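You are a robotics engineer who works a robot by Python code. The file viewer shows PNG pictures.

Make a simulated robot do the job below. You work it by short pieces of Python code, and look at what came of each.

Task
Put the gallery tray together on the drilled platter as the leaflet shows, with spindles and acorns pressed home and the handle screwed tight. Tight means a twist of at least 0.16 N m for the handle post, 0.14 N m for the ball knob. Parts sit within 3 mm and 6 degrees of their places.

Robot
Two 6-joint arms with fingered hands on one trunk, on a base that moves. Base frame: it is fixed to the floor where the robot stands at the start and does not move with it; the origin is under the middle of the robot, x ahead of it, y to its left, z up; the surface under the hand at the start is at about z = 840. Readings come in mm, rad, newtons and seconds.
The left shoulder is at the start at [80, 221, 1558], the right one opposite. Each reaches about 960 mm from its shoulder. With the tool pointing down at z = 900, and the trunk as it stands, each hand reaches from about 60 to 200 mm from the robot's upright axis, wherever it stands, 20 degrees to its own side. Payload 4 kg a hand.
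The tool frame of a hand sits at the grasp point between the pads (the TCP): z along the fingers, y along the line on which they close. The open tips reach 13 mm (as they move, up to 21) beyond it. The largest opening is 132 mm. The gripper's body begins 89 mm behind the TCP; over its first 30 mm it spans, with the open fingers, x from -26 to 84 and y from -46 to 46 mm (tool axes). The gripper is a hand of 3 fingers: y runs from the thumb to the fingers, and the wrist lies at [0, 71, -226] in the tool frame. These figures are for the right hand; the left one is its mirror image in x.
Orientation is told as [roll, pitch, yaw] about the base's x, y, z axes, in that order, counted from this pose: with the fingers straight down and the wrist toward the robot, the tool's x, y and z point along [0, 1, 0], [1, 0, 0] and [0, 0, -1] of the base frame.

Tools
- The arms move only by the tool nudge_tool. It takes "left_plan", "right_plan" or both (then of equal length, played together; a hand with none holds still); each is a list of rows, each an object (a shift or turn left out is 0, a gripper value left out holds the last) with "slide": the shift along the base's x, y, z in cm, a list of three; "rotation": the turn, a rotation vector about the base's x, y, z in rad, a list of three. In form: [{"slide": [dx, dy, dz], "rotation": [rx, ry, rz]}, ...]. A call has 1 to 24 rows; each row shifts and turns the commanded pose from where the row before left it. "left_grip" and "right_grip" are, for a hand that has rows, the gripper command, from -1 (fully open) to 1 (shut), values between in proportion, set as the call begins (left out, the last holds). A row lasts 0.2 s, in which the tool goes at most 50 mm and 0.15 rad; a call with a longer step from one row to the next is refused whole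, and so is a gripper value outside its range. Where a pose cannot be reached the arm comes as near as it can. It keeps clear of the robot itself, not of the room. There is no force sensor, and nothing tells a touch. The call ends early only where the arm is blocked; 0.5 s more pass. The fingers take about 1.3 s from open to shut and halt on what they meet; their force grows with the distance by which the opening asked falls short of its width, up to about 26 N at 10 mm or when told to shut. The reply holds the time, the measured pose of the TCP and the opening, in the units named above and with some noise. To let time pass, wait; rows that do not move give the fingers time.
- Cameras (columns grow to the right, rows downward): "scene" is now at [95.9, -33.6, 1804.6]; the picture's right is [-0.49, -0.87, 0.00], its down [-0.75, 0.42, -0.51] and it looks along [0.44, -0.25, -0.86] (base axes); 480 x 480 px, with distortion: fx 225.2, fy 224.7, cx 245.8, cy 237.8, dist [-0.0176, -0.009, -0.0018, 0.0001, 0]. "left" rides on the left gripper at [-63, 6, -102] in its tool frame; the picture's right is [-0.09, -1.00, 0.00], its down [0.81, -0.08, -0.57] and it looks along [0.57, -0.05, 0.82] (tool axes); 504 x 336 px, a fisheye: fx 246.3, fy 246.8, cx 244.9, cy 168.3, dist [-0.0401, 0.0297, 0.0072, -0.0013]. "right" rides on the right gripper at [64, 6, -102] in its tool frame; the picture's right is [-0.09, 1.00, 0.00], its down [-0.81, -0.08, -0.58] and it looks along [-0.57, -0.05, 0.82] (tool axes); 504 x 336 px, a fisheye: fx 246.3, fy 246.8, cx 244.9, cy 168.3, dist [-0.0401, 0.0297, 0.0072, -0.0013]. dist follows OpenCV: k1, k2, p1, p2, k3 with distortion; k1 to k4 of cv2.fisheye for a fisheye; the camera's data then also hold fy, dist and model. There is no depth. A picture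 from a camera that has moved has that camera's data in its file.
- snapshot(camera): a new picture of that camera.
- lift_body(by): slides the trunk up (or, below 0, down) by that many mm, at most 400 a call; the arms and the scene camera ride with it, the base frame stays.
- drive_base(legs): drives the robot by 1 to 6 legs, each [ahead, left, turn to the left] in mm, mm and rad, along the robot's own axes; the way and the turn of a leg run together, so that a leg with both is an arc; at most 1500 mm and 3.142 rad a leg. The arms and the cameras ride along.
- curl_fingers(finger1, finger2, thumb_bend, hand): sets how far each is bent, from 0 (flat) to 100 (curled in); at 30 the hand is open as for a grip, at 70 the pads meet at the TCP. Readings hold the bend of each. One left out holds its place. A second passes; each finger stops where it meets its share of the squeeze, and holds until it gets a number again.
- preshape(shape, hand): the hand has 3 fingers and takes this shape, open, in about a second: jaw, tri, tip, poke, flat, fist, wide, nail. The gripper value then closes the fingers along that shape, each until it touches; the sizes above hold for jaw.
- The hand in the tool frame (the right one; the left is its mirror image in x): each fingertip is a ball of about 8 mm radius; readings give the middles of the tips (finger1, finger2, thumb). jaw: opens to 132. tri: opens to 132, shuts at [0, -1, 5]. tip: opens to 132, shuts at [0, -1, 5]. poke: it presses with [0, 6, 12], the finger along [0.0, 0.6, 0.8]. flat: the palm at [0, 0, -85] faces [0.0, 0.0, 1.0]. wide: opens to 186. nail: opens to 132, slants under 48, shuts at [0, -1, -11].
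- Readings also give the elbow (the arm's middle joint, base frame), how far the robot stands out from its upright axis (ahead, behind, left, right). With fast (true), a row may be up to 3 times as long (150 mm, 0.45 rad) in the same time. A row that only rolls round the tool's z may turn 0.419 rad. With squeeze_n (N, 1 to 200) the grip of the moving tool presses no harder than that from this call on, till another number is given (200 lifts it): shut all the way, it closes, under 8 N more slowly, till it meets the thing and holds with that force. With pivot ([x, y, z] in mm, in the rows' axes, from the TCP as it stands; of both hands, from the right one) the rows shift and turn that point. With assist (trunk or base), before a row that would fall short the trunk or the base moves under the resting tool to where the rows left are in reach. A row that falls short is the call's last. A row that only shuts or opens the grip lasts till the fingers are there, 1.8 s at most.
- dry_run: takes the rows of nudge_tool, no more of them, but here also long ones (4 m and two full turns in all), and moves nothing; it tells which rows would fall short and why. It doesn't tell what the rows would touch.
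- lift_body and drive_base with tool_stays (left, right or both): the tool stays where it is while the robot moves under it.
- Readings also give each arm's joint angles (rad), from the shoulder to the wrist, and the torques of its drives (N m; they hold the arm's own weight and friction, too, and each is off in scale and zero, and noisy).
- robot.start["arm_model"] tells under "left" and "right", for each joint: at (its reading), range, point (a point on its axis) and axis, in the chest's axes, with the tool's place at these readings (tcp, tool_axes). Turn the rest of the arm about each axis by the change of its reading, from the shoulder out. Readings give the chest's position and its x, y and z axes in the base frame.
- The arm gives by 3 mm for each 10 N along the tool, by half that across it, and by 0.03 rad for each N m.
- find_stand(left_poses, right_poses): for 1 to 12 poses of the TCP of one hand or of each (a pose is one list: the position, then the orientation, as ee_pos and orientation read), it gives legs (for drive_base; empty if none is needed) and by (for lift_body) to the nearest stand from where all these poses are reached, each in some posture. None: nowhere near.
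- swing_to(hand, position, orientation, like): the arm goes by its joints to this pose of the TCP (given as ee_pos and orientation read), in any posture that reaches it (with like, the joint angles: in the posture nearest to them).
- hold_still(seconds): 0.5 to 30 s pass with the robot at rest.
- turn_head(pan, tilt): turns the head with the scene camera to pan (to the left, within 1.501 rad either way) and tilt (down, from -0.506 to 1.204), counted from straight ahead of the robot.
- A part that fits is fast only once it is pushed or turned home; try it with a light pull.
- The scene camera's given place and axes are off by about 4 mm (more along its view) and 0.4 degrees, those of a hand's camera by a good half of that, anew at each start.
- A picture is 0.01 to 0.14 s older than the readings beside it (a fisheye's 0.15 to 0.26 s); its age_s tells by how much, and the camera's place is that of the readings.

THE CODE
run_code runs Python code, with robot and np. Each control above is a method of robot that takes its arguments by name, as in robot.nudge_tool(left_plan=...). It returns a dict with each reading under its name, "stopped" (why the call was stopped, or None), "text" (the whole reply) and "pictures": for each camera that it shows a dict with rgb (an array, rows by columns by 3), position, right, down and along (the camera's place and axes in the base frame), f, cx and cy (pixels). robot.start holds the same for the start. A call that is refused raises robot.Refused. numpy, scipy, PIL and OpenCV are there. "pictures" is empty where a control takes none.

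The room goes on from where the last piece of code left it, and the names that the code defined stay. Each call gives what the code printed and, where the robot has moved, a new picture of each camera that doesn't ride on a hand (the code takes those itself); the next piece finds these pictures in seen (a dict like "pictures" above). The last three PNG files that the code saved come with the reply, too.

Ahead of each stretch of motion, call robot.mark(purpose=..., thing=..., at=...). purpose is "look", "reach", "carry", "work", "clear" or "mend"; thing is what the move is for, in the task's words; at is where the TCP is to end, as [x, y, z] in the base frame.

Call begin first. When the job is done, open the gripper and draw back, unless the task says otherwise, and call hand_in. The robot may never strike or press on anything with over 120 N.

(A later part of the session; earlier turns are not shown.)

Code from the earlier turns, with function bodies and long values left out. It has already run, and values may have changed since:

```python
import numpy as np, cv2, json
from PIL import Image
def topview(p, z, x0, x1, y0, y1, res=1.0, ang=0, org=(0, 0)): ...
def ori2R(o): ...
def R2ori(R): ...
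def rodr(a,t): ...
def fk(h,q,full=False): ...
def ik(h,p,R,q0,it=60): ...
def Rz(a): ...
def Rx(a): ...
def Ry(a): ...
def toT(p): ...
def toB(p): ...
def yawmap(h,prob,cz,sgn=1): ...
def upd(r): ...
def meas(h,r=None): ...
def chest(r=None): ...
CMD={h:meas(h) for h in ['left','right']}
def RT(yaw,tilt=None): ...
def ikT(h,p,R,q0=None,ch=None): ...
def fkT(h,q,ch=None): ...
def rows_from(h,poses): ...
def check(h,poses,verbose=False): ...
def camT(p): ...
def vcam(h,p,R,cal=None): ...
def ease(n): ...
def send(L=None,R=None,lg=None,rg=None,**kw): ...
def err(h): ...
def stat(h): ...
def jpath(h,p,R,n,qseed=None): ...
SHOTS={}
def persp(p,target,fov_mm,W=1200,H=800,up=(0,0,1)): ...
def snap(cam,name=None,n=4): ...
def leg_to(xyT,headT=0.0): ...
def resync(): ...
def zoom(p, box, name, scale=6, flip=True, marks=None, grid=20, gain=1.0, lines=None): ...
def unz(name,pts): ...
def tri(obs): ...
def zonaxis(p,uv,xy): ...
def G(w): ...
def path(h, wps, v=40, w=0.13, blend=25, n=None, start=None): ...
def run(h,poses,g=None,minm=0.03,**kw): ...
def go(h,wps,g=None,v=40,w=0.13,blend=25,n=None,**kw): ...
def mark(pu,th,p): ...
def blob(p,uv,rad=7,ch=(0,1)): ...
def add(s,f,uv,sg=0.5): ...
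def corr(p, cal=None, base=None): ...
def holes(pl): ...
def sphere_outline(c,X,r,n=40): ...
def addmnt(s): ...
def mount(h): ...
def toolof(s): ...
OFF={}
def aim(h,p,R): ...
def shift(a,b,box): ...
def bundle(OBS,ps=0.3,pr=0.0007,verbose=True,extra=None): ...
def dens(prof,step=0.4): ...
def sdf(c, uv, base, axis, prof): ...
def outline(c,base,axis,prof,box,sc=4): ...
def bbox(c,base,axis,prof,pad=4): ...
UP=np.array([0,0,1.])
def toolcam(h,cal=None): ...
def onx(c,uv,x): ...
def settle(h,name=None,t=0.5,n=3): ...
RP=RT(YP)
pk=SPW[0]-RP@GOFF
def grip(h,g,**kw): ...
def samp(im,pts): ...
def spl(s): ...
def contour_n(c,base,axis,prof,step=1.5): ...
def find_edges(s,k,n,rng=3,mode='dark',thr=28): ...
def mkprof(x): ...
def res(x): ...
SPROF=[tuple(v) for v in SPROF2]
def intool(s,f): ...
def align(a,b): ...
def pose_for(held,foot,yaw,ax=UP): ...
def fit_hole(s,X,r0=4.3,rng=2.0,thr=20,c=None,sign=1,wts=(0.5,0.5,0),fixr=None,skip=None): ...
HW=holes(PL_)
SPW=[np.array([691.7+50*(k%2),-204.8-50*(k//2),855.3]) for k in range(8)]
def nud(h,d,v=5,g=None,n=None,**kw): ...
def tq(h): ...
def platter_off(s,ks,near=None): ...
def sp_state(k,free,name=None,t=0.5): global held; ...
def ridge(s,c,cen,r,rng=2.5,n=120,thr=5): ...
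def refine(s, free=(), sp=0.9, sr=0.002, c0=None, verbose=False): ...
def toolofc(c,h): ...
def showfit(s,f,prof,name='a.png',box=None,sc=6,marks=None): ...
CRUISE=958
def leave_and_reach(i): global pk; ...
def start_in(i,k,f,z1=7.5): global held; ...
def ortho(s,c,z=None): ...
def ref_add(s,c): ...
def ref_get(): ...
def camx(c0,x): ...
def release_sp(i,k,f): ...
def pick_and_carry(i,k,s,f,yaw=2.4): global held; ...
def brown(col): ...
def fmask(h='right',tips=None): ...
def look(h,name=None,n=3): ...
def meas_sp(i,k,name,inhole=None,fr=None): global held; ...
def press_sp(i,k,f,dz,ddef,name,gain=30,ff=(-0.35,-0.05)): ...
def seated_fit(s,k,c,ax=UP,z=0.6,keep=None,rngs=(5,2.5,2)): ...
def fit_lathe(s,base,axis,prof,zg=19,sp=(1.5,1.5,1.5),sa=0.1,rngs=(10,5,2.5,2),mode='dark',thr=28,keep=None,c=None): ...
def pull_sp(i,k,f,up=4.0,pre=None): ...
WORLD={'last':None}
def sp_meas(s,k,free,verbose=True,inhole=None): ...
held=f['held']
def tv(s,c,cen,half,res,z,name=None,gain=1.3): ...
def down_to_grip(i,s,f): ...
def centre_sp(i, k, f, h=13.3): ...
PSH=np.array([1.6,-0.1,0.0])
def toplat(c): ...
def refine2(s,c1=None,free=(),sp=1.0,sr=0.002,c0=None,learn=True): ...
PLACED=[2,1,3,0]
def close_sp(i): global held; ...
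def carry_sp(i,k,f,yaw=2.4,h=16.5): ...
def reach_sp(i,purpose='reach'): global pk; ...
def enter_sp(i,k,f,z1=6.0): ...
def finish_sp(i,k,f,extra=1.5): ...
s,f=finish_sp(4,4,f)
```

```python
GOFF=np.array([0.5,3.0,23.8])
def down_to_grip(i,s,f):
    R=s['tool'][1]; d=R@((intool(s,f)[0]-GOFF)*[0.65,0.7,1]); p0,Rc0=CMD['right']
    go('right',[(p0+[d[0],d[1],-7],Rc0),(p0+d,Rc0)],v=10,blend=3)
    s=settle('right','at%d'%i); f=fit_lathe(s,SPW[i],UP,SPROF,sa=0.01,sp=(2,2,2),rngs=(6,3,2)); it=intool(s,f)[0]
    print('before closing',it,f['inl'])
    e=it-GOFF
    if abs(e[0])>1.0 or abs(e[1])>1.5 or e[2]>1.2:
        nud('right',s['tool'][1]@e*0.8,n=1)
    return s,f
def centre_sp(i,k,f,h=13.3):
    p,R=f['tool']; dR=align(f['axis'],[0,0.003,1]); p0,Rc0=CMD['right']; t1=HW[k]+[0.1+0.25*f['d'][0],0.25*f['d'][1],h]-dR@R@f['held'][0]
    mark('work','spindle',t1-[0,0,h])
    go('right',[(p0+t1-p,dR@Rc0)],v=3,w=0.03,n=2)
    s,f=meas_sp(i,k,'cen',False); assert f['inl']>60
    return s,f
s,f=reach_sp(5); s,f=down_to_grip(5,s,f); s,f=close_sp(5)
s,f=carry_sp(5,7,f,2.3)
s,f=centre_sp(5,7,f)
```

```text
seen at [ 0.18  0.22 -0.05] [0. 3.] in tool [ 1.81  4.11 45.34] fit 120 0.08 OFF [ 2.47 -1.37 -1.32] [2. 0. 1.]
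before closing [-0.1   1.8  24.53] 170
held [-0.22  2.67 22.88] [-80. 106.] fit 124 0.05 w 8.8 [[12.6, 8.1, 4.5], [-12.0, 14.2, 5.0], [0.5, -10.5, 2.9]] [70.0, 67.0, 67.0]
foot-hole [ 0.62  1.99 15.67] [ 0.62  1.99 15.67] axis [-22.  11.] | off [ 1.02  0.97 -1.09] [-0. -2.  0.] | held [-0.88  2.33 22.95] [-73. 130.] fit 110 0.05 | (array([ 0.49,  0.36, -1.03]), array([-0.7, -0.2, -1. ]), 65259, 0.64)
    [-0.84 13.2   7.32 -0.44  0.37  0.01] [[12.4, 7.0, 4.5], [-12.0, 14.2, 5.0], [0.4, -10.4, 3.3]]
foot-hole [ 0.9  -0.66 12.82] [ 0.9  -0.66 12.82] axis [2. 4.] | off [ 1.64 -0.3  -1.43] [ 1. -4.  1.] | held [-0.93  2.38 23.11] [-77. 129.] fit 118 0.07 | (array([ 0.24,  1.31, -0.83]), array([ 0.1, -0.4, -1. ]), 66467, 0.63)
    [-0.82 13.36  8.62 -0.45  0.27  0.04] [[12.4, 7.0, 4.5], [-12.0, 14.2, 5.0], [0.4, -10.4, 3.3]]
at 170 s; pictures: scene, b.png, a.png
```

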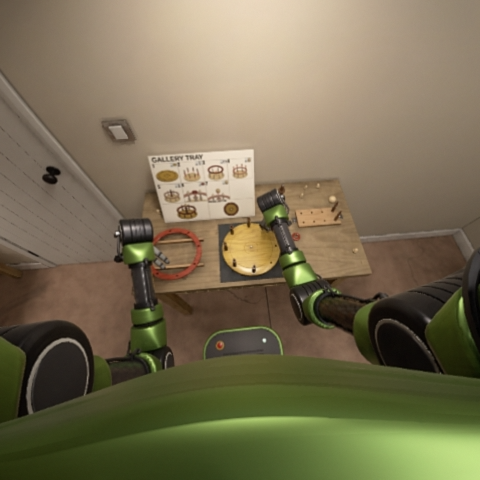

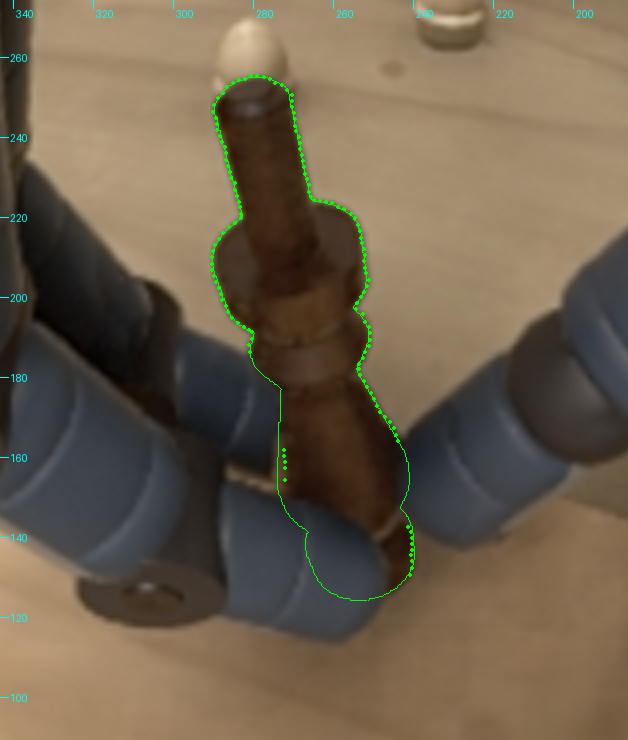

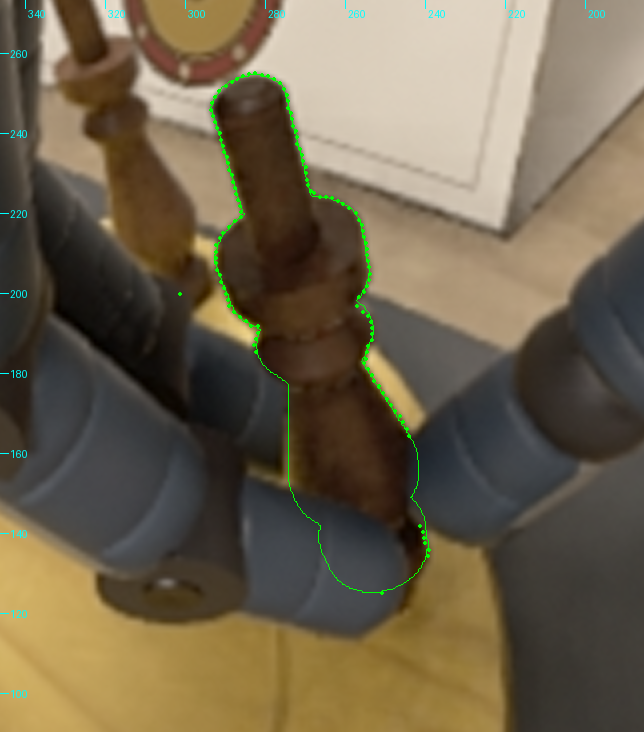

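```python
def second_press(i,k,f,ff):
    defl=f['off'][0][2]-f['free'][2]; dd=max(9.5-defl,1); dz=max(f['d'][2]-0.6,0)+dd+0.8
    print('dz',dz); return press_sp(i,k,f,dz,dd,'pb',ff=ff,gain=30)
s,f=enter_sp(5,7,f)
assert f['d'][2]<9.8
s,f=press_sp(5,7,f,8.5,4,'pa',ff=(-0.4,0.0),gain=25)
assert f['d'][2]<7
s,f=second_press(5,7,f,(-0.3,-0.1))
```

```text
foot-hole [ 0.44 -0.21  9.41] [ 0.44 -0.21  9.41] axis [-10.   3.] | off [ 1.65 -0.31  1.4 ] [ 1. -6.  1.] | held [-0.97  2.31 22.51] [-69. 134.] fit 113 0.05 | (array([ 0.34, -0.5 , -0.34]), array([-0.1,  0.2, -0.5]), 65788, 0.61)
    [-1.16 11.14  5.61 -0.27  0.18 -0.1 ] [[11.7, 5.9, 4.4], [-12.3, 14.4, 4.0], [0.4, -10.4, 3.3]]
foot-hole [ 0.27 -0.2   5.9 ] [ 0.17 -0.86  5.57] axis [-18.  -9.] | off [ 2.94 -0.5   5.55] [  4. -10.   1.] | held [-0.97  2.62 21.72] [-61. 131.] fit 117 0.06 | (array([-0.06,  0.22, -0.46]), array([-0.3,  0. , -0.9]), 65101, 0.61)
    [-0.67  6.77  2.69 -0.15 -0.2  -0.16] [[11.7, 5.9, 4.4], [-12.3, 14.4, 4.0], [0.3, -9.1, 1.3]]
dz 8.616398881857277
foot-hole [ 0.33 -0.09  1.25] [ 0.16 -0.65  0.99] axis [-2.  4.] | off [ 3.65 -0.6   8.73] [  3. -13.  -0.] | held [-0.75  3.15 20.96] [-82. 127.] fit 120 0.05 | (array([ 1.19,  0.04, -0.98]), array([-0.3, -0.6, -0.5]), 64081, 0.57)
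    [-0.92  4.12  0.86  0.23 -0.26 -0.13] [[11.7, 5.9, 4.4], [-12.3, 14.4, 4.0], [0.1, -8.8, 2.2]]
at 175 s; pictures: scene, a.png
```

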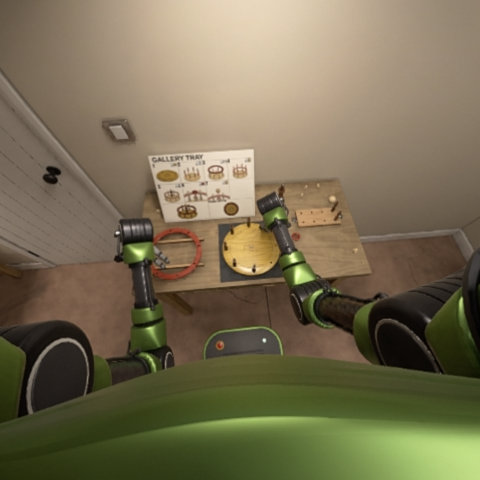

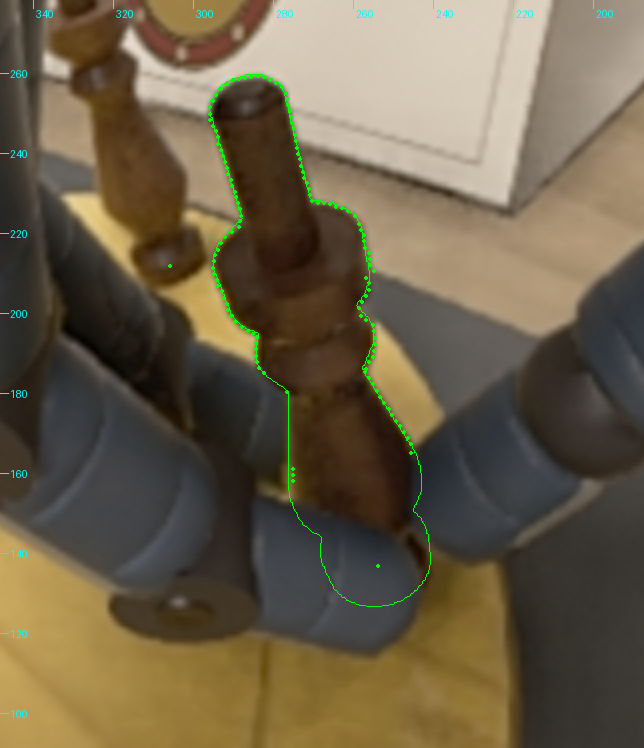

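```python
s,f=press_sp(5,7,f,3,2.5,'pc',ff=(-0.3,-0.1),gain=30)
```

```text
foot-hole [0.29 0.04 1.09] [ 0.46 -0.06  0.8 ] axis [-20.  28.] | off [ 6.01 -1.71  8.66] [  3. -14.   0.] | held [-0.7   5.79 18.32] [-85. 156.] fit 123 0.06 | (array([-0.25, -0.74, -0.8 ]), array([-0.5,  0.2, -0. ]), 65388, 0.54)
    [-2.71  3.09  0.76  0.85 -1.08 -0.26] [[12.1, -0.4, 0.4], [-12.2, 15.5, 5.3], [-0.4, -6.6, 0.0]]
at 177 s; pictures: scene, a.png
```

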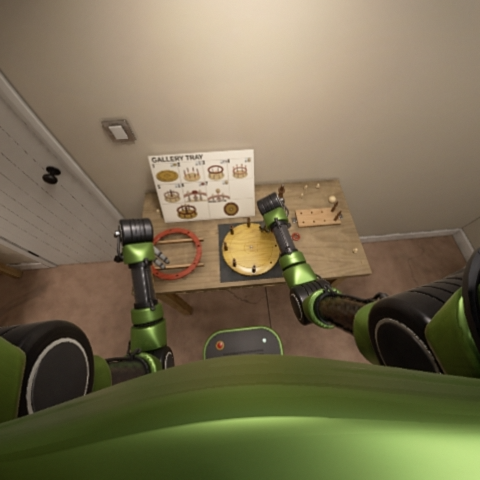

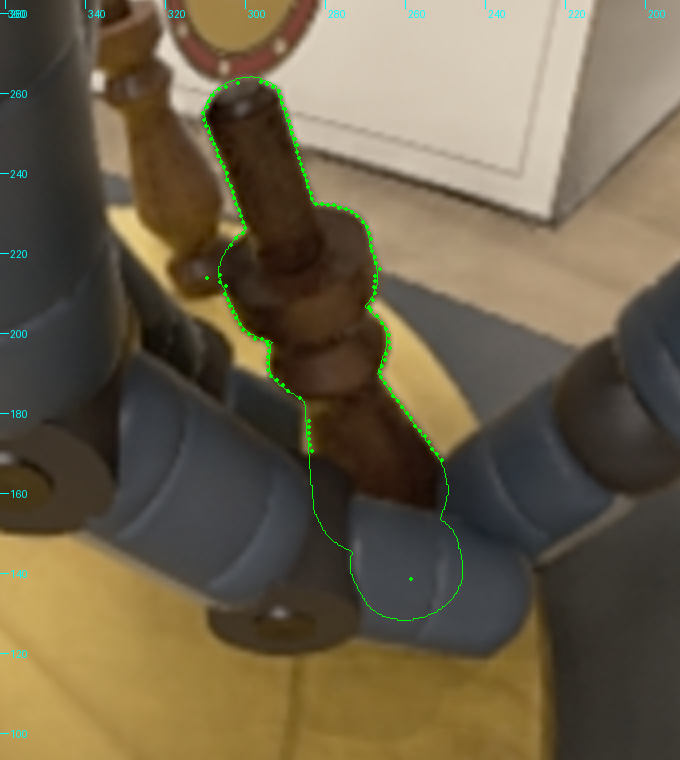

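```python
s,f=finish_sp(5,7,f,extra=-1)
```

```text
foot-hole [ 0.49 -0.14  2.19] [ 0.49 -0.66  2.18] axis [-1.  4.] | off [ 2.35 -0.47 -1.74] [-0. -5.  1.] | held [-0.4   6.51 20.21] [-75. 129.] fit 124 0.06 | (array([ 0.72,  0.1 , -0.19]), array([ 0.3,  0.6, -0.7]), 67351, 0.57)
    [ 0.19 15.56  9.12 -0.7   0.57 -0.06] [[11.8, -1.7, 1.8], [-11.9, 16.6, 5.7], [0.1, -7.1, 0.9]]
Traceback (most recent call last):
  File "code81", line 2, in <module>
    s,f=finish_sp(5,7,f,extra=-1)
        ~~~~~~~~~^^^^^^^^^^^^^^^^
  File "code77", line 5, in finish_sp
    assert f['d'][2]<1.7,'came up'
           ^^^^^^^^^^^^^
AssertionError: came up
at 179 s; pictures: scene, a.png
```

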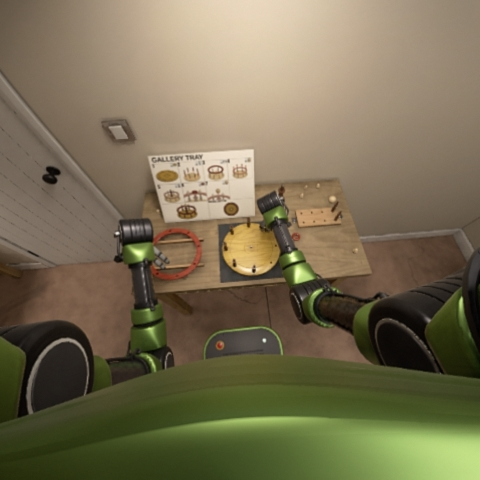

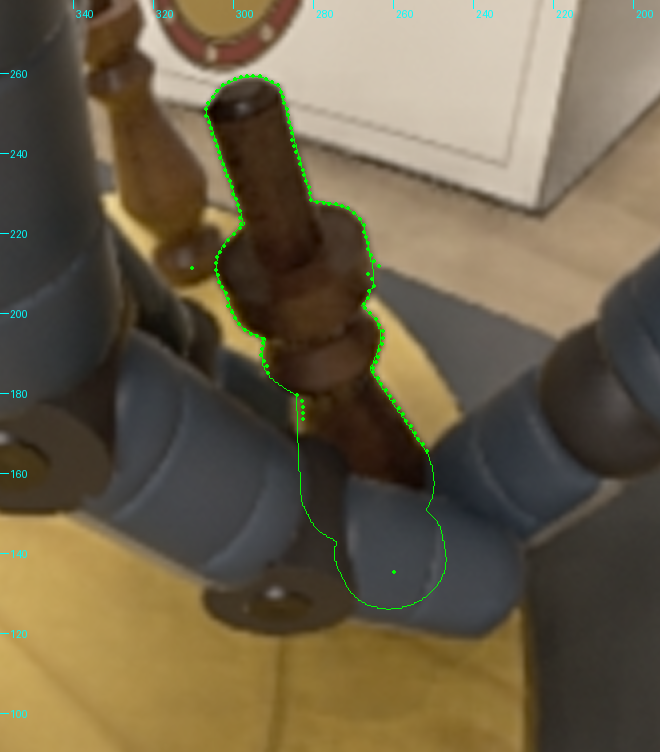

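```python
fr=f['free']; prev=s
nud('right',[0,0,3],n=2)
s=settle('right','pullb5')
for nm in ['pc5','pull5','pullb5']:
    sh=SHOTS[nm]; c=refine2(sh,free=[5,6],sp=2.5,sr=0.01,learn=False); p,R=toolofc(c,'right')
    ff=fit_lathe(sh,p+R@held[0],R@held[1],SPROF,rngs=(7,4,2.5,2),thr=15,c=c,keep=fmask(tips=sh['tips']),sp=(0.7,0.7,1.5))
    print(nm,c['info'],ff['base']-HW[7],(ff['axis'][:2]*1000).round(0),ff['inl'],sh['tq'][:3],sh['tool'][0])
ims=[np.array(zoom(SHOTS[nm],(150,0,400,300),None,3,gain=1.3)) for nm in ['pc5','pullb5']]
Image.fromarray(np.hstack(ims)).save('a.png')
```

```text
pc5 (array([-0.28, -0.88, -1.14]), array([ 1.3,  0.9, -0.8]), 65422, 0.54, array([0.48, 0.38, 0.7 ])) [0.43 0.22 0.67] [-25.  21.] 125 [-2.71  3.09  0.76] [663.54 -32.37 879.13]
pull5 (array([ 0.92, -0.01, -0.95]), array([ 3.1,  4.4, -2.1]), 67333, 0.56, array([0.47, 0.38, 0.69])) [ 0.39 -0.48  1.4 ] [3. 9.] 123 [ 0.19 15.56  9.12] [663.7  -33.99 881.38]
pullb5 (array([ 2.01, -2.23, -3.19]), array([5.5, 8.7, 1.6]), 68412, 0.56, array([0.48, 0.39, 0.71])) [ 0.62 -0.61  1.81] [ 6. 10.] 123 [-0.68 15.55  8.64] [663.4  -32.28 884.2 ]
at 180 s; pictures: scene, a.png
```

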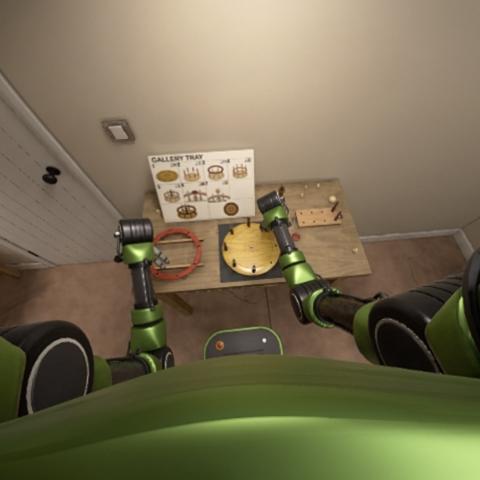

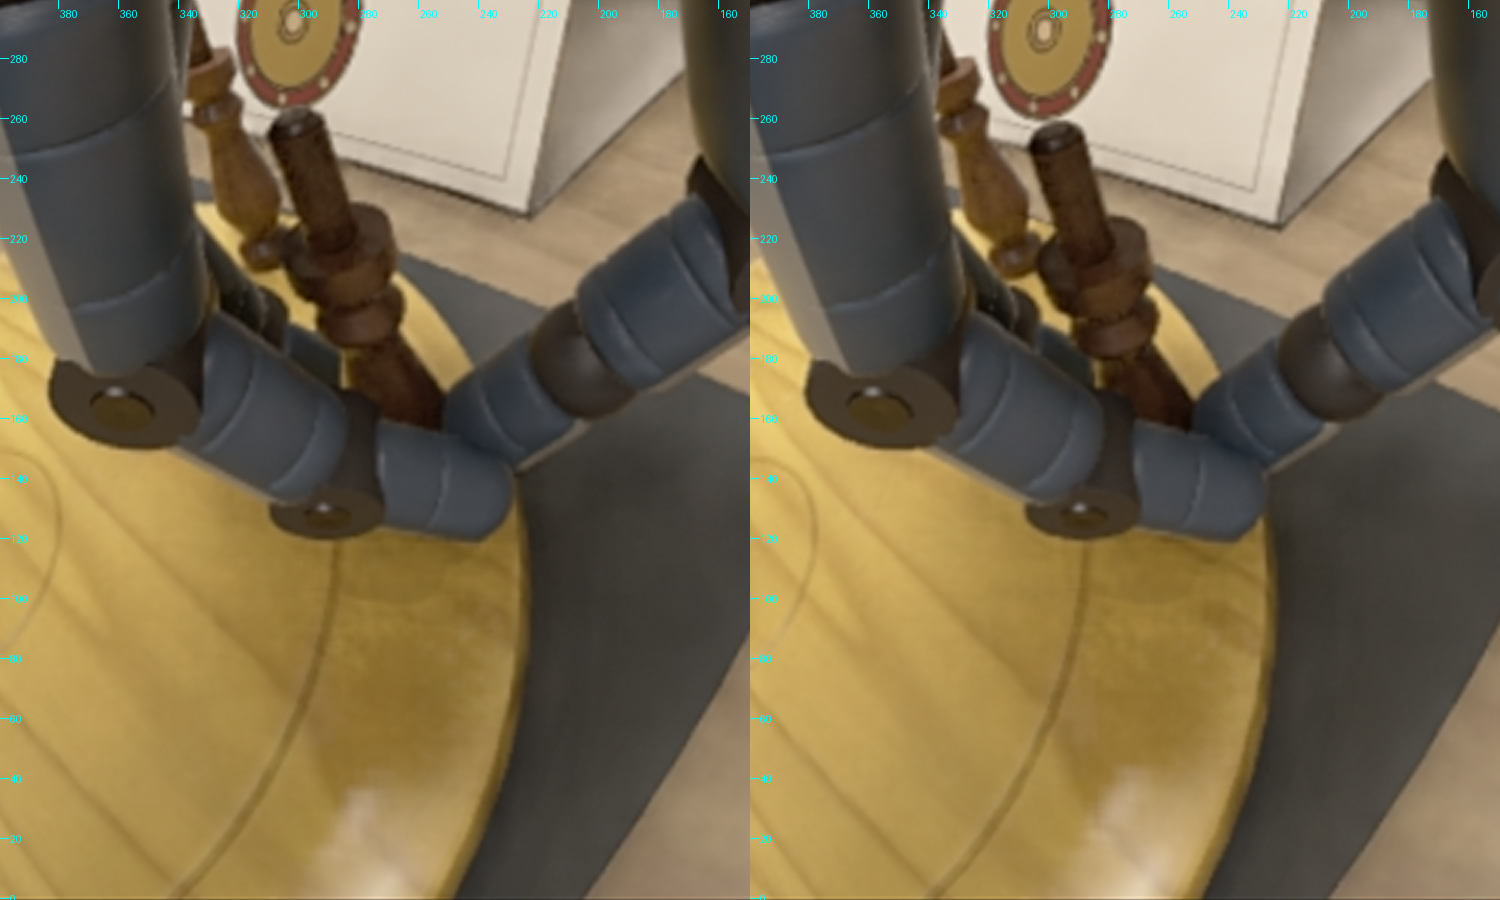

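```python
nud('right',[0,0,-6.2],v=2.5)
mark('clear','spindle',CMD['right'][0]); grip('right',G(29))
WORLD['last']=(HW[7]+[0,0,0.6],np.array([0,0.01,1]))
s=settle('right','rel5'); f=sp_meas(s,7,[5,6],inhole=True); ff=seated_fit(s,7,f['c'],f['axis']); print('seated',(ff['axis'][:2]*1000).round(0),round(ff['med'],2),PSH*[1,1,1000])
PLACED.append(7); showfit(s,f,SPROF,sc=4)
```

```text
foot-hole [0.33 0.11 1.02] [ 0.18 -0.19  1.48] axis [ 6. 62.] | off [ 1.93 -0.69 -1.35] [ 2. -4.  1.] | held [-1.02  6.85 18.66] [-118.  169.] fit 168 0.09 | (array([ 0.31, -0.36, -1.13]), array([-0.7, -0.4, -0.8]), 56555, 0.61)
seated [ 8. 65.] 0.1 [ 1.84  0.23 -1.3 ]
at 184 s; pictures: scene, a.png
```

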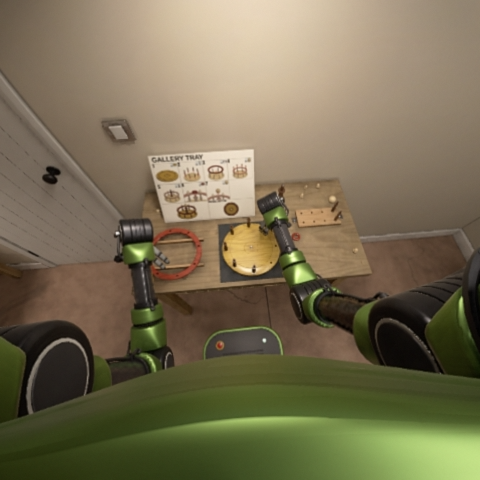

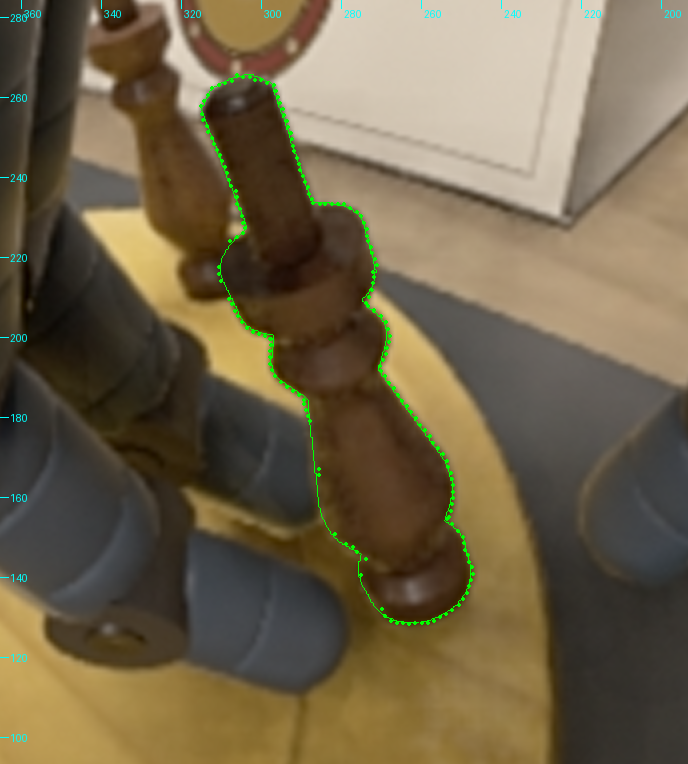

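```python
def tipw(s,tool,j):
    p,R=tool; t=s['tips']; v=[np.array([12,t[0][1],4.8]),np.array([-12,t[1][1],4.8]),np.array([0,t[2][1],3.8])][j]; return p+R@v
def lean(s,k,ax,free=()):
    c=refine2(s,free=free); fs=[seated_fit(s,k,c,a,keep=fmask(tips=s['tips']),rngs=(7,4,2)) for a in (ax,UP)]; ff=max([x for x in fs if x],key=lambda x:x['inl']); ff['c']=c; ff['tool']=toolofc(c,'right')
    print('lean',(ff['axis'][:2]*1000).round(0),ff['inl'],round(ff['med'],2),c['info'][:4]); showfit(s,ff,SPROF,sc=4); return ff
def nudge_up(k,s,f,D=14.6,free=()):
    u=np.r_[f['axis'][:2]-[0,0.003],0]; amt=np.linalg.norm(u)*53; u/=np.linalg.norm(u); sh=HW[k]+[0.2,0,52.5]
    j=int(np.argmax([np.dot((tipw(s,f['tool'],j)-HW[k])[:2],u[:2])/np.linalg.norm((tipw(s,f['tool'],j)-HW[k])[:2]) for j in range(3)]))
    t=tipw(s,f['tool'],j); d=sh+u*D-t; d1=d+u*(amt+2.5); print('finger',j,d,d1)
    for jj in range(3): print(' tip',jj,np.linalg.norm((tipw(s,f['tool'],jj)+d-sh)[:2]).round(1))
    p0,Rc0=CMD['right']; mark('mend','spindle',f['tool'][0]+d)
    P1=path('right',[(p0+[d1[0],d1[1],d1[2]*0.3],Rc0),(p0+d1,Rc0)],v=12,blend=2)
    run('right',P1+path('right',[(p0+d,Rc0)],n=3,start=P1[-1]))
    s=settle('right'); ff=lean(s,k,UP,free); print('tip',tipw(s,ff['tool'],j)-sh); ff['u']=u
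    return s,ff
s,ff=nudge_up(7,s,f,free=[5,6])
```

```text
finger 1 [ 3.53 -2.89 34.87] [ 4.1   2.7  34.87]
 tip 0 16.0
 tip 1 14.6
 tip 2 37.7
lean [ 8. 37.] 91 0.08 (array([-0.86, -0.57, -0.97]), array([-1. , -0. ,  0.1]), 62523, 0.75)
tip [ 1.86 15.97  0.7 ]
at 186 s; pictures: scene, a.png
```

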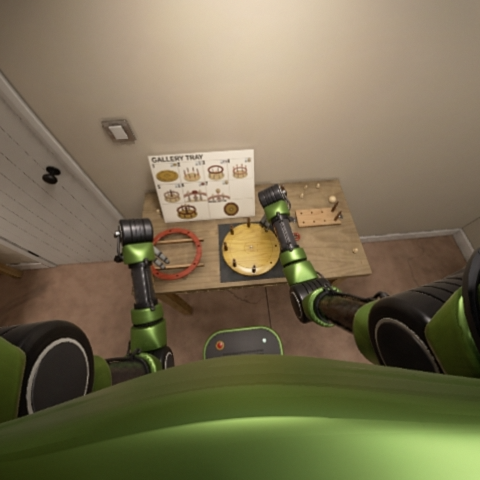

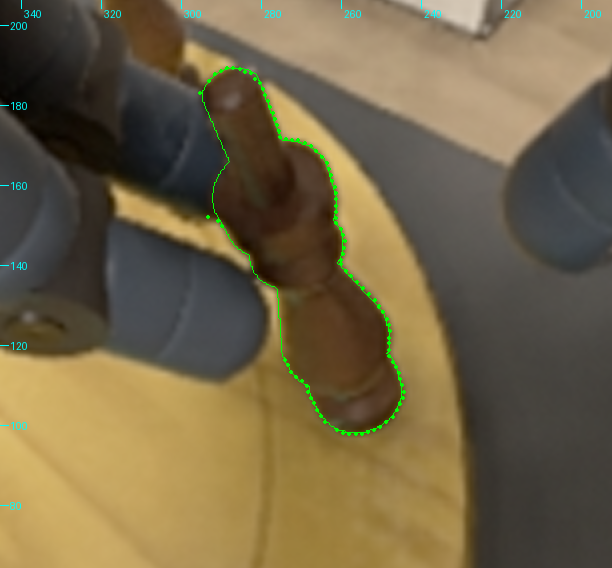

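```python
nud('right',[-0.35,-1.6,0],n=2); s=settle('right'); ff=lean(s,7,[0,0.01,1],[5,6])
```

```text
lean [  8. -14.] 93 0.09 (array([-0.35, -0.13, -0.99]), array([-0.3, -0.4, -0.3]), 62813, 0.75)
at 188 s; pictures: scene, a.png
```

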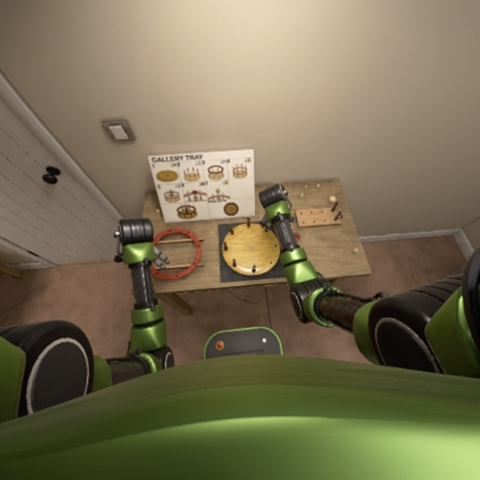

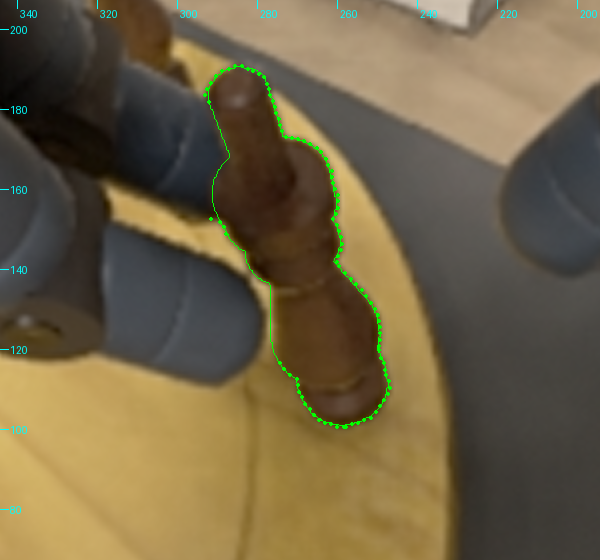

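```python
def reach_sp(i,purpose='reach',back=None):
    global pk
    pk=SPW[i]-RP@GOFF; p0,Rc0=CMD['right']; OFF['right']=(np.array([1.5,-1.0,-0.8]),np.array([-0.001,0.002,0.002]))
    mark(purpose,'spindle',pk)
    a,Ra=aim('right',pk,RP); P0_=[]
    if back is not None: P0_=path('right',[(p0+back,Rc0)],n=1); p0=p0+back
    run('right',P0_+path('right',[([p0[0],p0[1],CRUISE+12],Rc0),([a[0],a[1],CRUISE+12],Ra),(a+[0,0,22],Ra)],v=42,blend=22,start=(p0,Rc0)),g=G(29))
    s=settle('right','pre%d'%i); p,R=s['tool']
    f=fit_lathe(s,SPW[i],UP,SPROF,sa=0.05,sp=(2,2,2),rngs=(8,4,2)); it=intool(s,f)
    print('seen at',f['base']-SPW[i],(f['axis'][:2]*1000).round(0),'in tool',it[0],'fit',f['inl'],round(f['med'],2),'OFF',OFF['right'][0],(OFF['right'][1]*1000).round(0))
    showfit(s,f,SPROF,sc=4)
    assert f['inl']>80 and np.linalg.norm(f['base']-SPW[i])<4
    return s,f
GOFF=np.array([0.9,3.0,23.6])
s,f=reach_sp(6,back=np.array([0,3.5,3])); s,f=down_to_grip(6,s,f); s,f=close_sp(6)
s,f=carry_sp(6,5,f,2.35)
s,f=centre_sp(6,5,f)
```

```text
seen at [-1.1   1.84  0.47] [-1.  3.] in tool [ 0.62  0.49 47.97] fit 125 0.06 OFF [-0.97  2.8   2.03] [2. 3. 6.]
before closing [ 0.1   3.88 21.84] 169
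held [-0.03  2.93 20.11] [14. 34.] fit 120 0.05 w 10.3 [[12.2, 10.4, 5.2], [-12.2, 9.4, 5.8], [0.5, -12.1, 2.1]] [69.0, 69.0, 66.0]
foot-hole [-1.06 -0.99 15.41] [-1.06 -0.99 15.41] axis [-2. 10.] | off [ 0.11 -1.28 -1.7 ] [ 1.  1. -0.] | held [ 0.14  2.47 19.8 ] [ 7. 47.] fit 126 0.06 | (array([-0.56, -0.57, -0.72]), array([ 0.1,  0.8, -0.8]), 55875, 0.73)
    [-1.28  5.39  7.41 -0.55  0.24  0.02] [[12.4, 9.4, 3.5], [-12.2, 9.4, 5.8], [0.5, -12.1, 2.1]]
foot-hole [ 1.21  0.03 14.3 ] [ 1.21  0.03 14.3 ] axis [-6. -0.] | off [ 1.24 -0.92 -0.89] [-4. -0.  2.] | held [-0.03  2.34 19.58] [16. 44.] fit 130 0.05 | (array([ 0.02,  0.18, -0.51]), array([ 0.3,  0.6, -0.9]), 55766, 0.74)
    [-0.62  6.14  6.82 -0.52  0.27 -0.09] [[12.4, 9.4, 3.5], [-12.2, 9.4, 5.8], [0.5, -12.1, 2.1]]
at 203 s; pictures: scene, b.png, a.png
```

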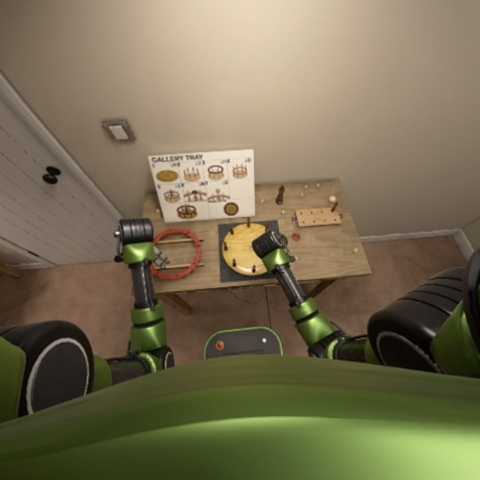

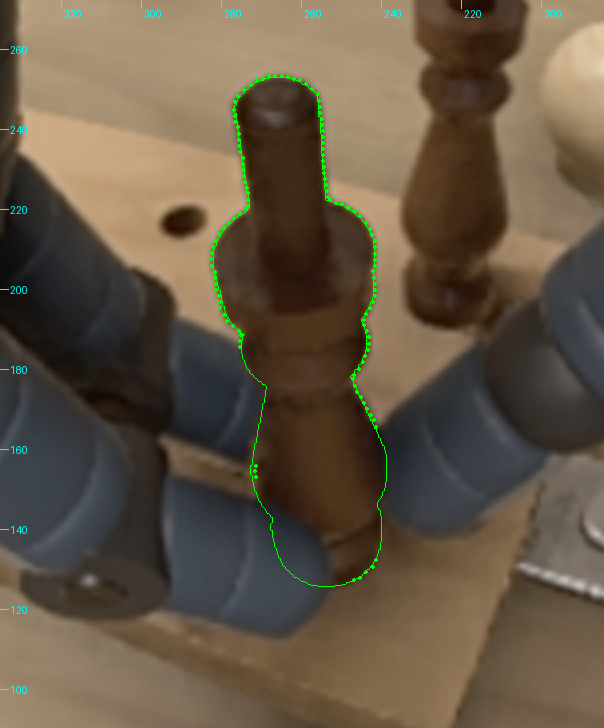

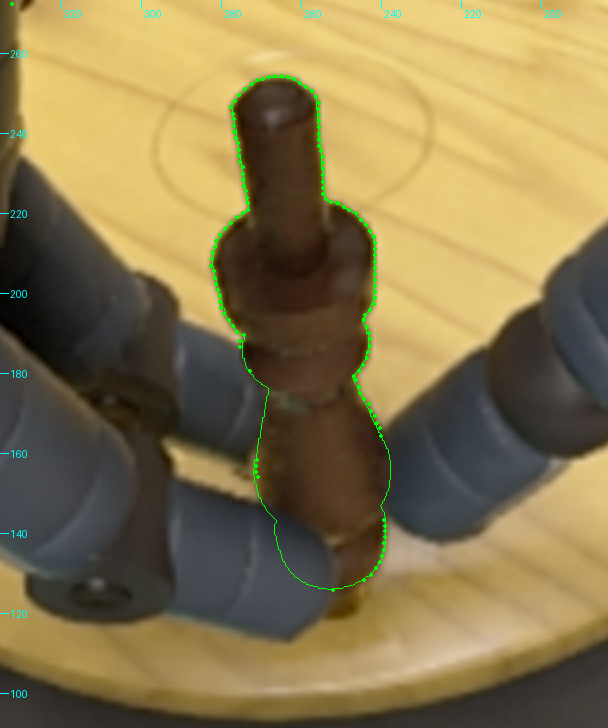

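```python
s,f=enter_sp(6,5,f)
assert f['d'][2]<9.8
s,f=press_sp(6,5,f,8.5,4,'pa',ff=(-0.2,0.05),gain=25)
```

```text
foot-hole [-0.    0.22  8.36] [-0.    0.22  8.36] axis [20. 18.] | off [ 1.35 -0.42  0.93] [ 1. -1.  2.] | held [ 0.62  2.34 19.07] [-19.  42.] fit 133 0.05 | (array([ 0.84, -0.43, -0.6 ]), array([-0.3,  0.2, -1. ]), 55819, 0.73)
    [-1.2   5.24  5.54  0.16  0.38  0.16] [[12.1, 9.0, 4.0], [-11.9, 8.7, 4.3], [0.5, -12.1, 2.1]]
foot-hole [0.17 0.26 5.  ] [-0.24 -0.    5.11] axis [16. 29.] | off [2.24 0.   5.19] [ 1. -2.  1.] | held [ 0.38  1.83 18.15] [-25.  52.] fit 131 0.06 | (array([ 0.68,  0.44, -0.36]), array([-0.3,  0.3,  0.1]), 55741, 0.71)
    [-1.18  2.04  2.15  0.82  0.21  0.21] [[11.7, 8.5, 3.1], [-11.8, 8.1, 3.3], [0.5, -12.1, 2.1]]
at 206 s; pictures: scene, a.png
```

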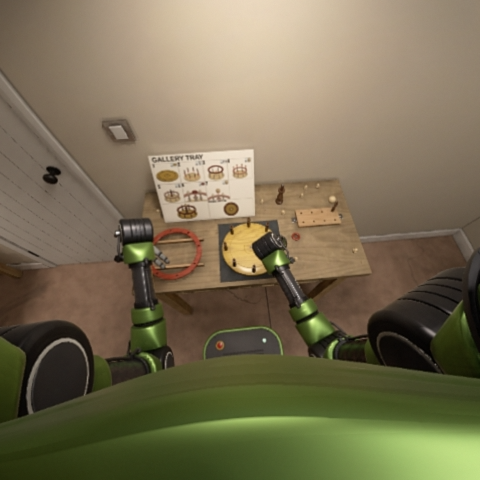

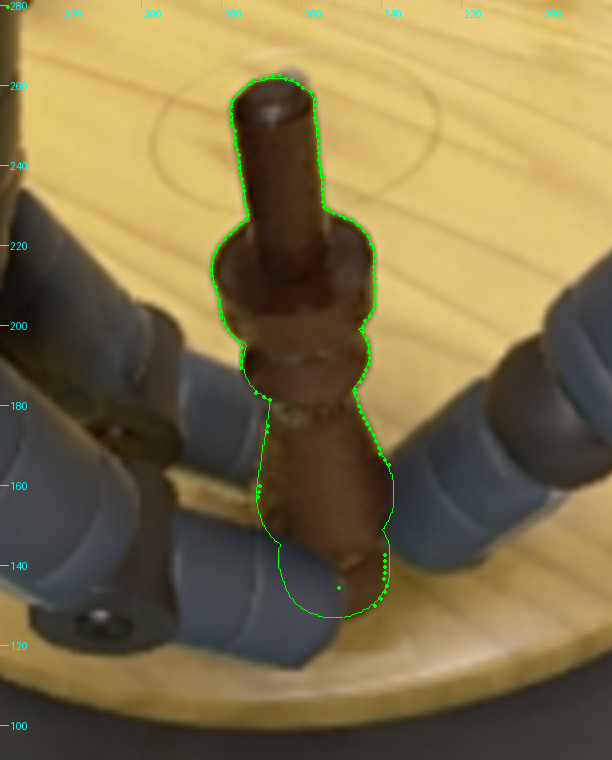

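```python
s,f=press_sp(6,5,f,9.3,3.5,'pb',ff=(-0.2,0.0),gain=30)
```

```text
foot-hole [-0.02  0.18  0.53] [-0.24  0.15  0.55] axis [-4. 15.] | off [3.11 0.07 8.87] [ 3. -8.  0.] | held [-0.05  2.28 17.01] [-6. 54.] fit 133 0.06 | (array([ 1.28, -0.72, -0.99]), array([-1.1,  0.7, -0.6]), 56124, 0.71)
    [-2.12 -1.91 -0.34  1.44 -0.25  0.02] [[11.7, 8.5, 3.1], [-11.8, 8.1, 3.3], [0.4, -11.1, 2.1]]
at 207 s; pictures: scene, a.png
```

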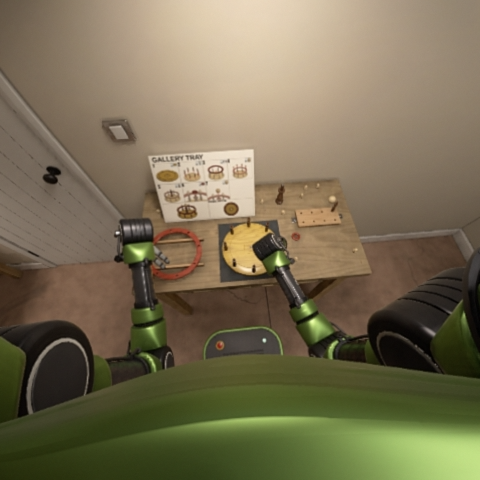

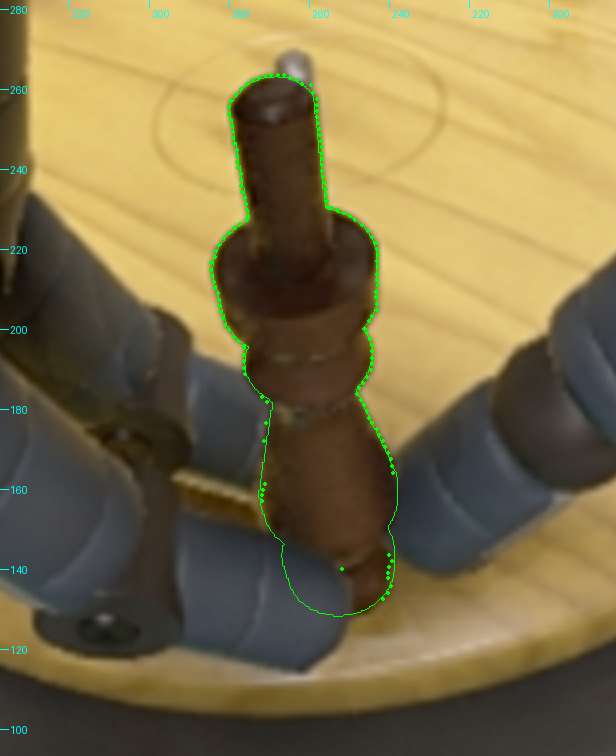

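```python
_refine2b=refine2; PRI={'loose':False}
def refine2(s,c1=None,free=(),sp=1.0,sr=0.002,c0=None,learn=True):
    if PRI['loose']: sp,sr,learn=2.5,0.012,False
    return _refine2b(s,c1,free,sp,sr,c0,learn)
def finish_sp(i,k,f,extra=1.0):
    pre=np.r_[-(f['axis'][:2]-[0,0.003])*40,-extra]
    PRI['loose']=True
    try: s,f2=pull_sp(i,k,f,up=3.2,pre=pre)
    finally: PRI['loose']=False
    assert f2['d'][2]<1.8,'came up'
    t=s['tips']; sh=f2['tool'][1]@[1.5*np.sign(t[1][1]-t[0][1]),0,0] if abs(t[1][1]-t[0][1])>8 else np.zeros(3)
    mark('clear','spindle',f2['tool'][0])
    nud('right',[0,0,-2.5],n=1)
    nud('right',[sh[0],sh[1],0],n=2,g=G(29))
    s=settle('right','rel%d'%i); WORLD['last']=(HW[k]+[0,0,0.6],UP); f=sp_meas(s,k,[j for j in range(8) if j not in PLACED and j!=k],inhole=True); showfit(s,f,SPROF,sc=4)
    ff=seated_fit(s,k,f['c'],f['axis']); print('seated',(ff['axis'][:2]*1000).round(0),round(ff['med'],2),PSH*[1,1,1000],s['w'])
    PLACED.append(k); return s,f
s,f=finish_sp(6,5,f)
```

```text
foot-hole [0.03 0.13 0.53] [-0.19  0.01  0.87] axis [-8. 25.] | off [ 1.66 -0.7  -2.76] [3. 2. 6.] | held [ 0.1   2.45 18.37] [-3. 70.] fit 127 0.08 | (array([ 1.15, -0.75, -0.23]), array([0. , 1.3, 5.5]), 55657, 0.7)
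    [-0.12  8.18  8.59 -0.8   0.35  0.07] [[12.4, 9.6, 4.0], [-11.6, 8.9, 5.0], [0.4, -11.1, 2.1]]
foot-hole [-0.34  0.54  0.64] [-0.64  0.44  1.01] axis [11. 25.] | off [ 1.78  0.06 -1.55] [0. 0. 2.] | held [ 0.71  2.66 16.98] [-17.  54.] fit 179 0.08 | (array([-0.14, -0.42, -0.28]), array([-1.1,  0.5,  2. ]), 66174, 0.72)
seated [11. 26.] 0.07 [ 2.11 -0.36 -1.65] 30.7
at 212 s; pictures: scene, a.png
```

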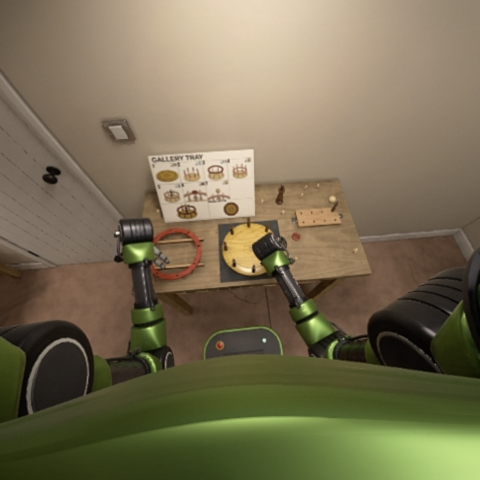

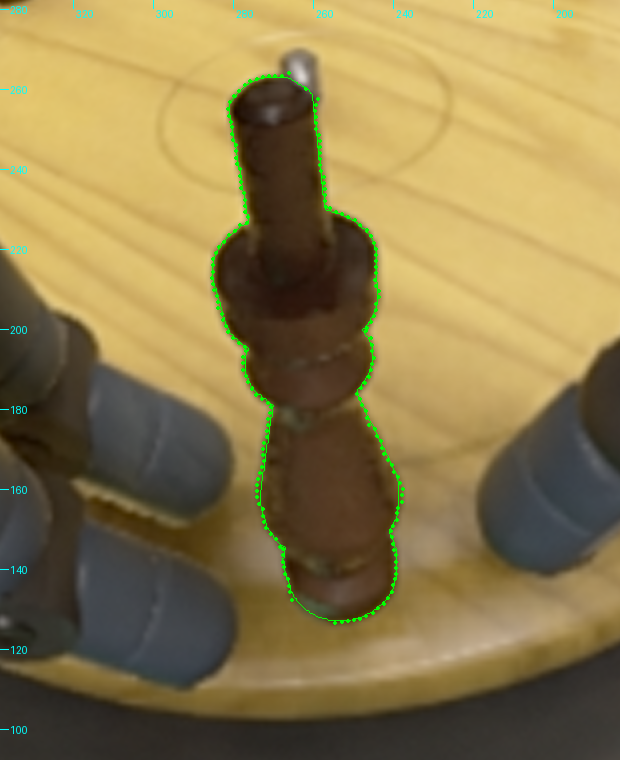

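```python
s,ff=nudge_up(5,s,f,D=14.0,free=[6])
```

```text
finger 1 [ 11.13 -10.72  38.94] [12.81 -7.28 38.94]
 tip 0 11.6
 tip 1 14.0
 tip 2 41.9
lean [ 68. -30.] 76 0.08 (array([ 1.16, -0.04, -0.03]), array([-1.6, -0.4,  2.2]), 66957, 0.76)
tip [ 6.17 12.52  0.39]
at 215 s; pictures: scene, a.png
```

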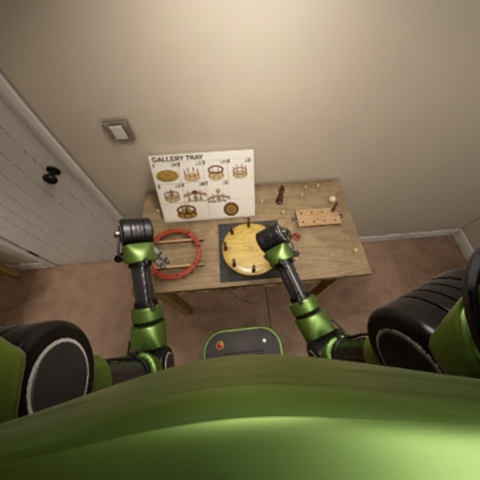

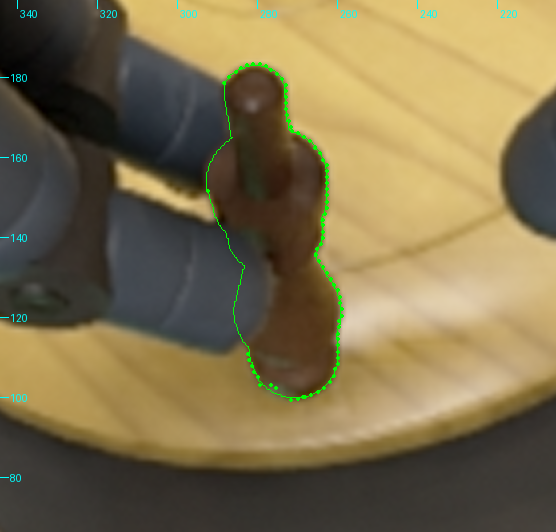

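```python
u=np.r_[ff['axis'][:2]-[0,0.003],0]; u/=np.linalg.norm(u); sh=HW[5]+[0.2,0,52.5]
t=tipw(s,ff['tool'],2); d=sh+u*16.5-t; print(u,d,[np.linalg.norm((tipw(s,ff['tool'],j)+d-sh)[:2]).round(1) for j in range(3)])
p0,Rc0=CMD['right']; mark('mend','spindle',ff['tool'][0]+d)
P1=path('right',[(p0+d+u*6,Rc0)],v=10); run('right',P1+path('right',[(p0+d,Rc0)],n=3,start=P1[-1]))
s=settle('right'); ff=lean(s,5,[0.04,-0.015,1],[6]); print(tipw(s,ff['tool'],2)-sh)
```

```text
[ 0.9  -0.44  0.  ] [-15.41  21.66   0.56] [np.float64(31.6), np.float64(35.4), np.float64(16.5)]
lean [29. -7.] 102 0.08 (array([ 0.04, -0.15, -0.41]), array([-1.3,  0.5,  2.5]), 71413, 0.77)
[15.53 -7.57 -0.22]
at 217 s; pictures: scene, a.png
```

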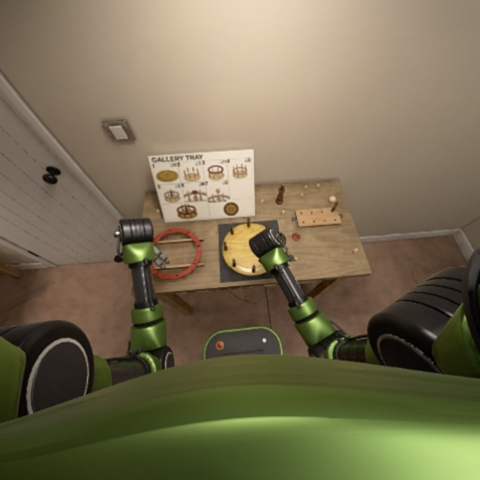

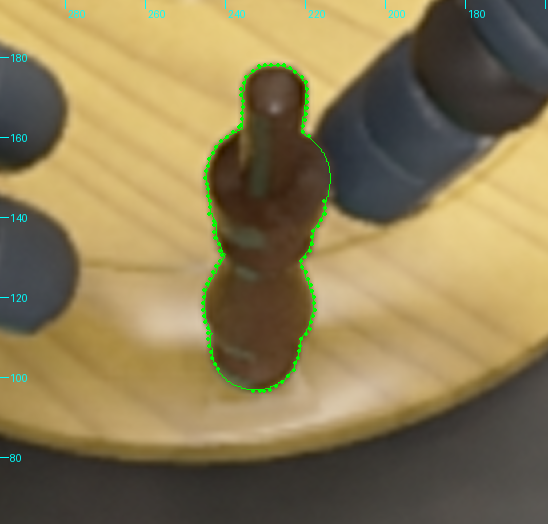

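```python
nud('right',[-1.05,0.4,0],n=2); s=settle('right'); ff=lean(s,5,[0.01,0,1],[6]); print(tipw(s,ff['tool'],2)-sh)
```

```text
lean [-4. 23.] 100 0.08 (array([-0.04,  0.9 , -0.83]), array([-0.6,  0.7,  2.1]), 71540, 0.77)
[13.27 -5.77 -0.18]
at 219 s; pictures: scene, a.png
```

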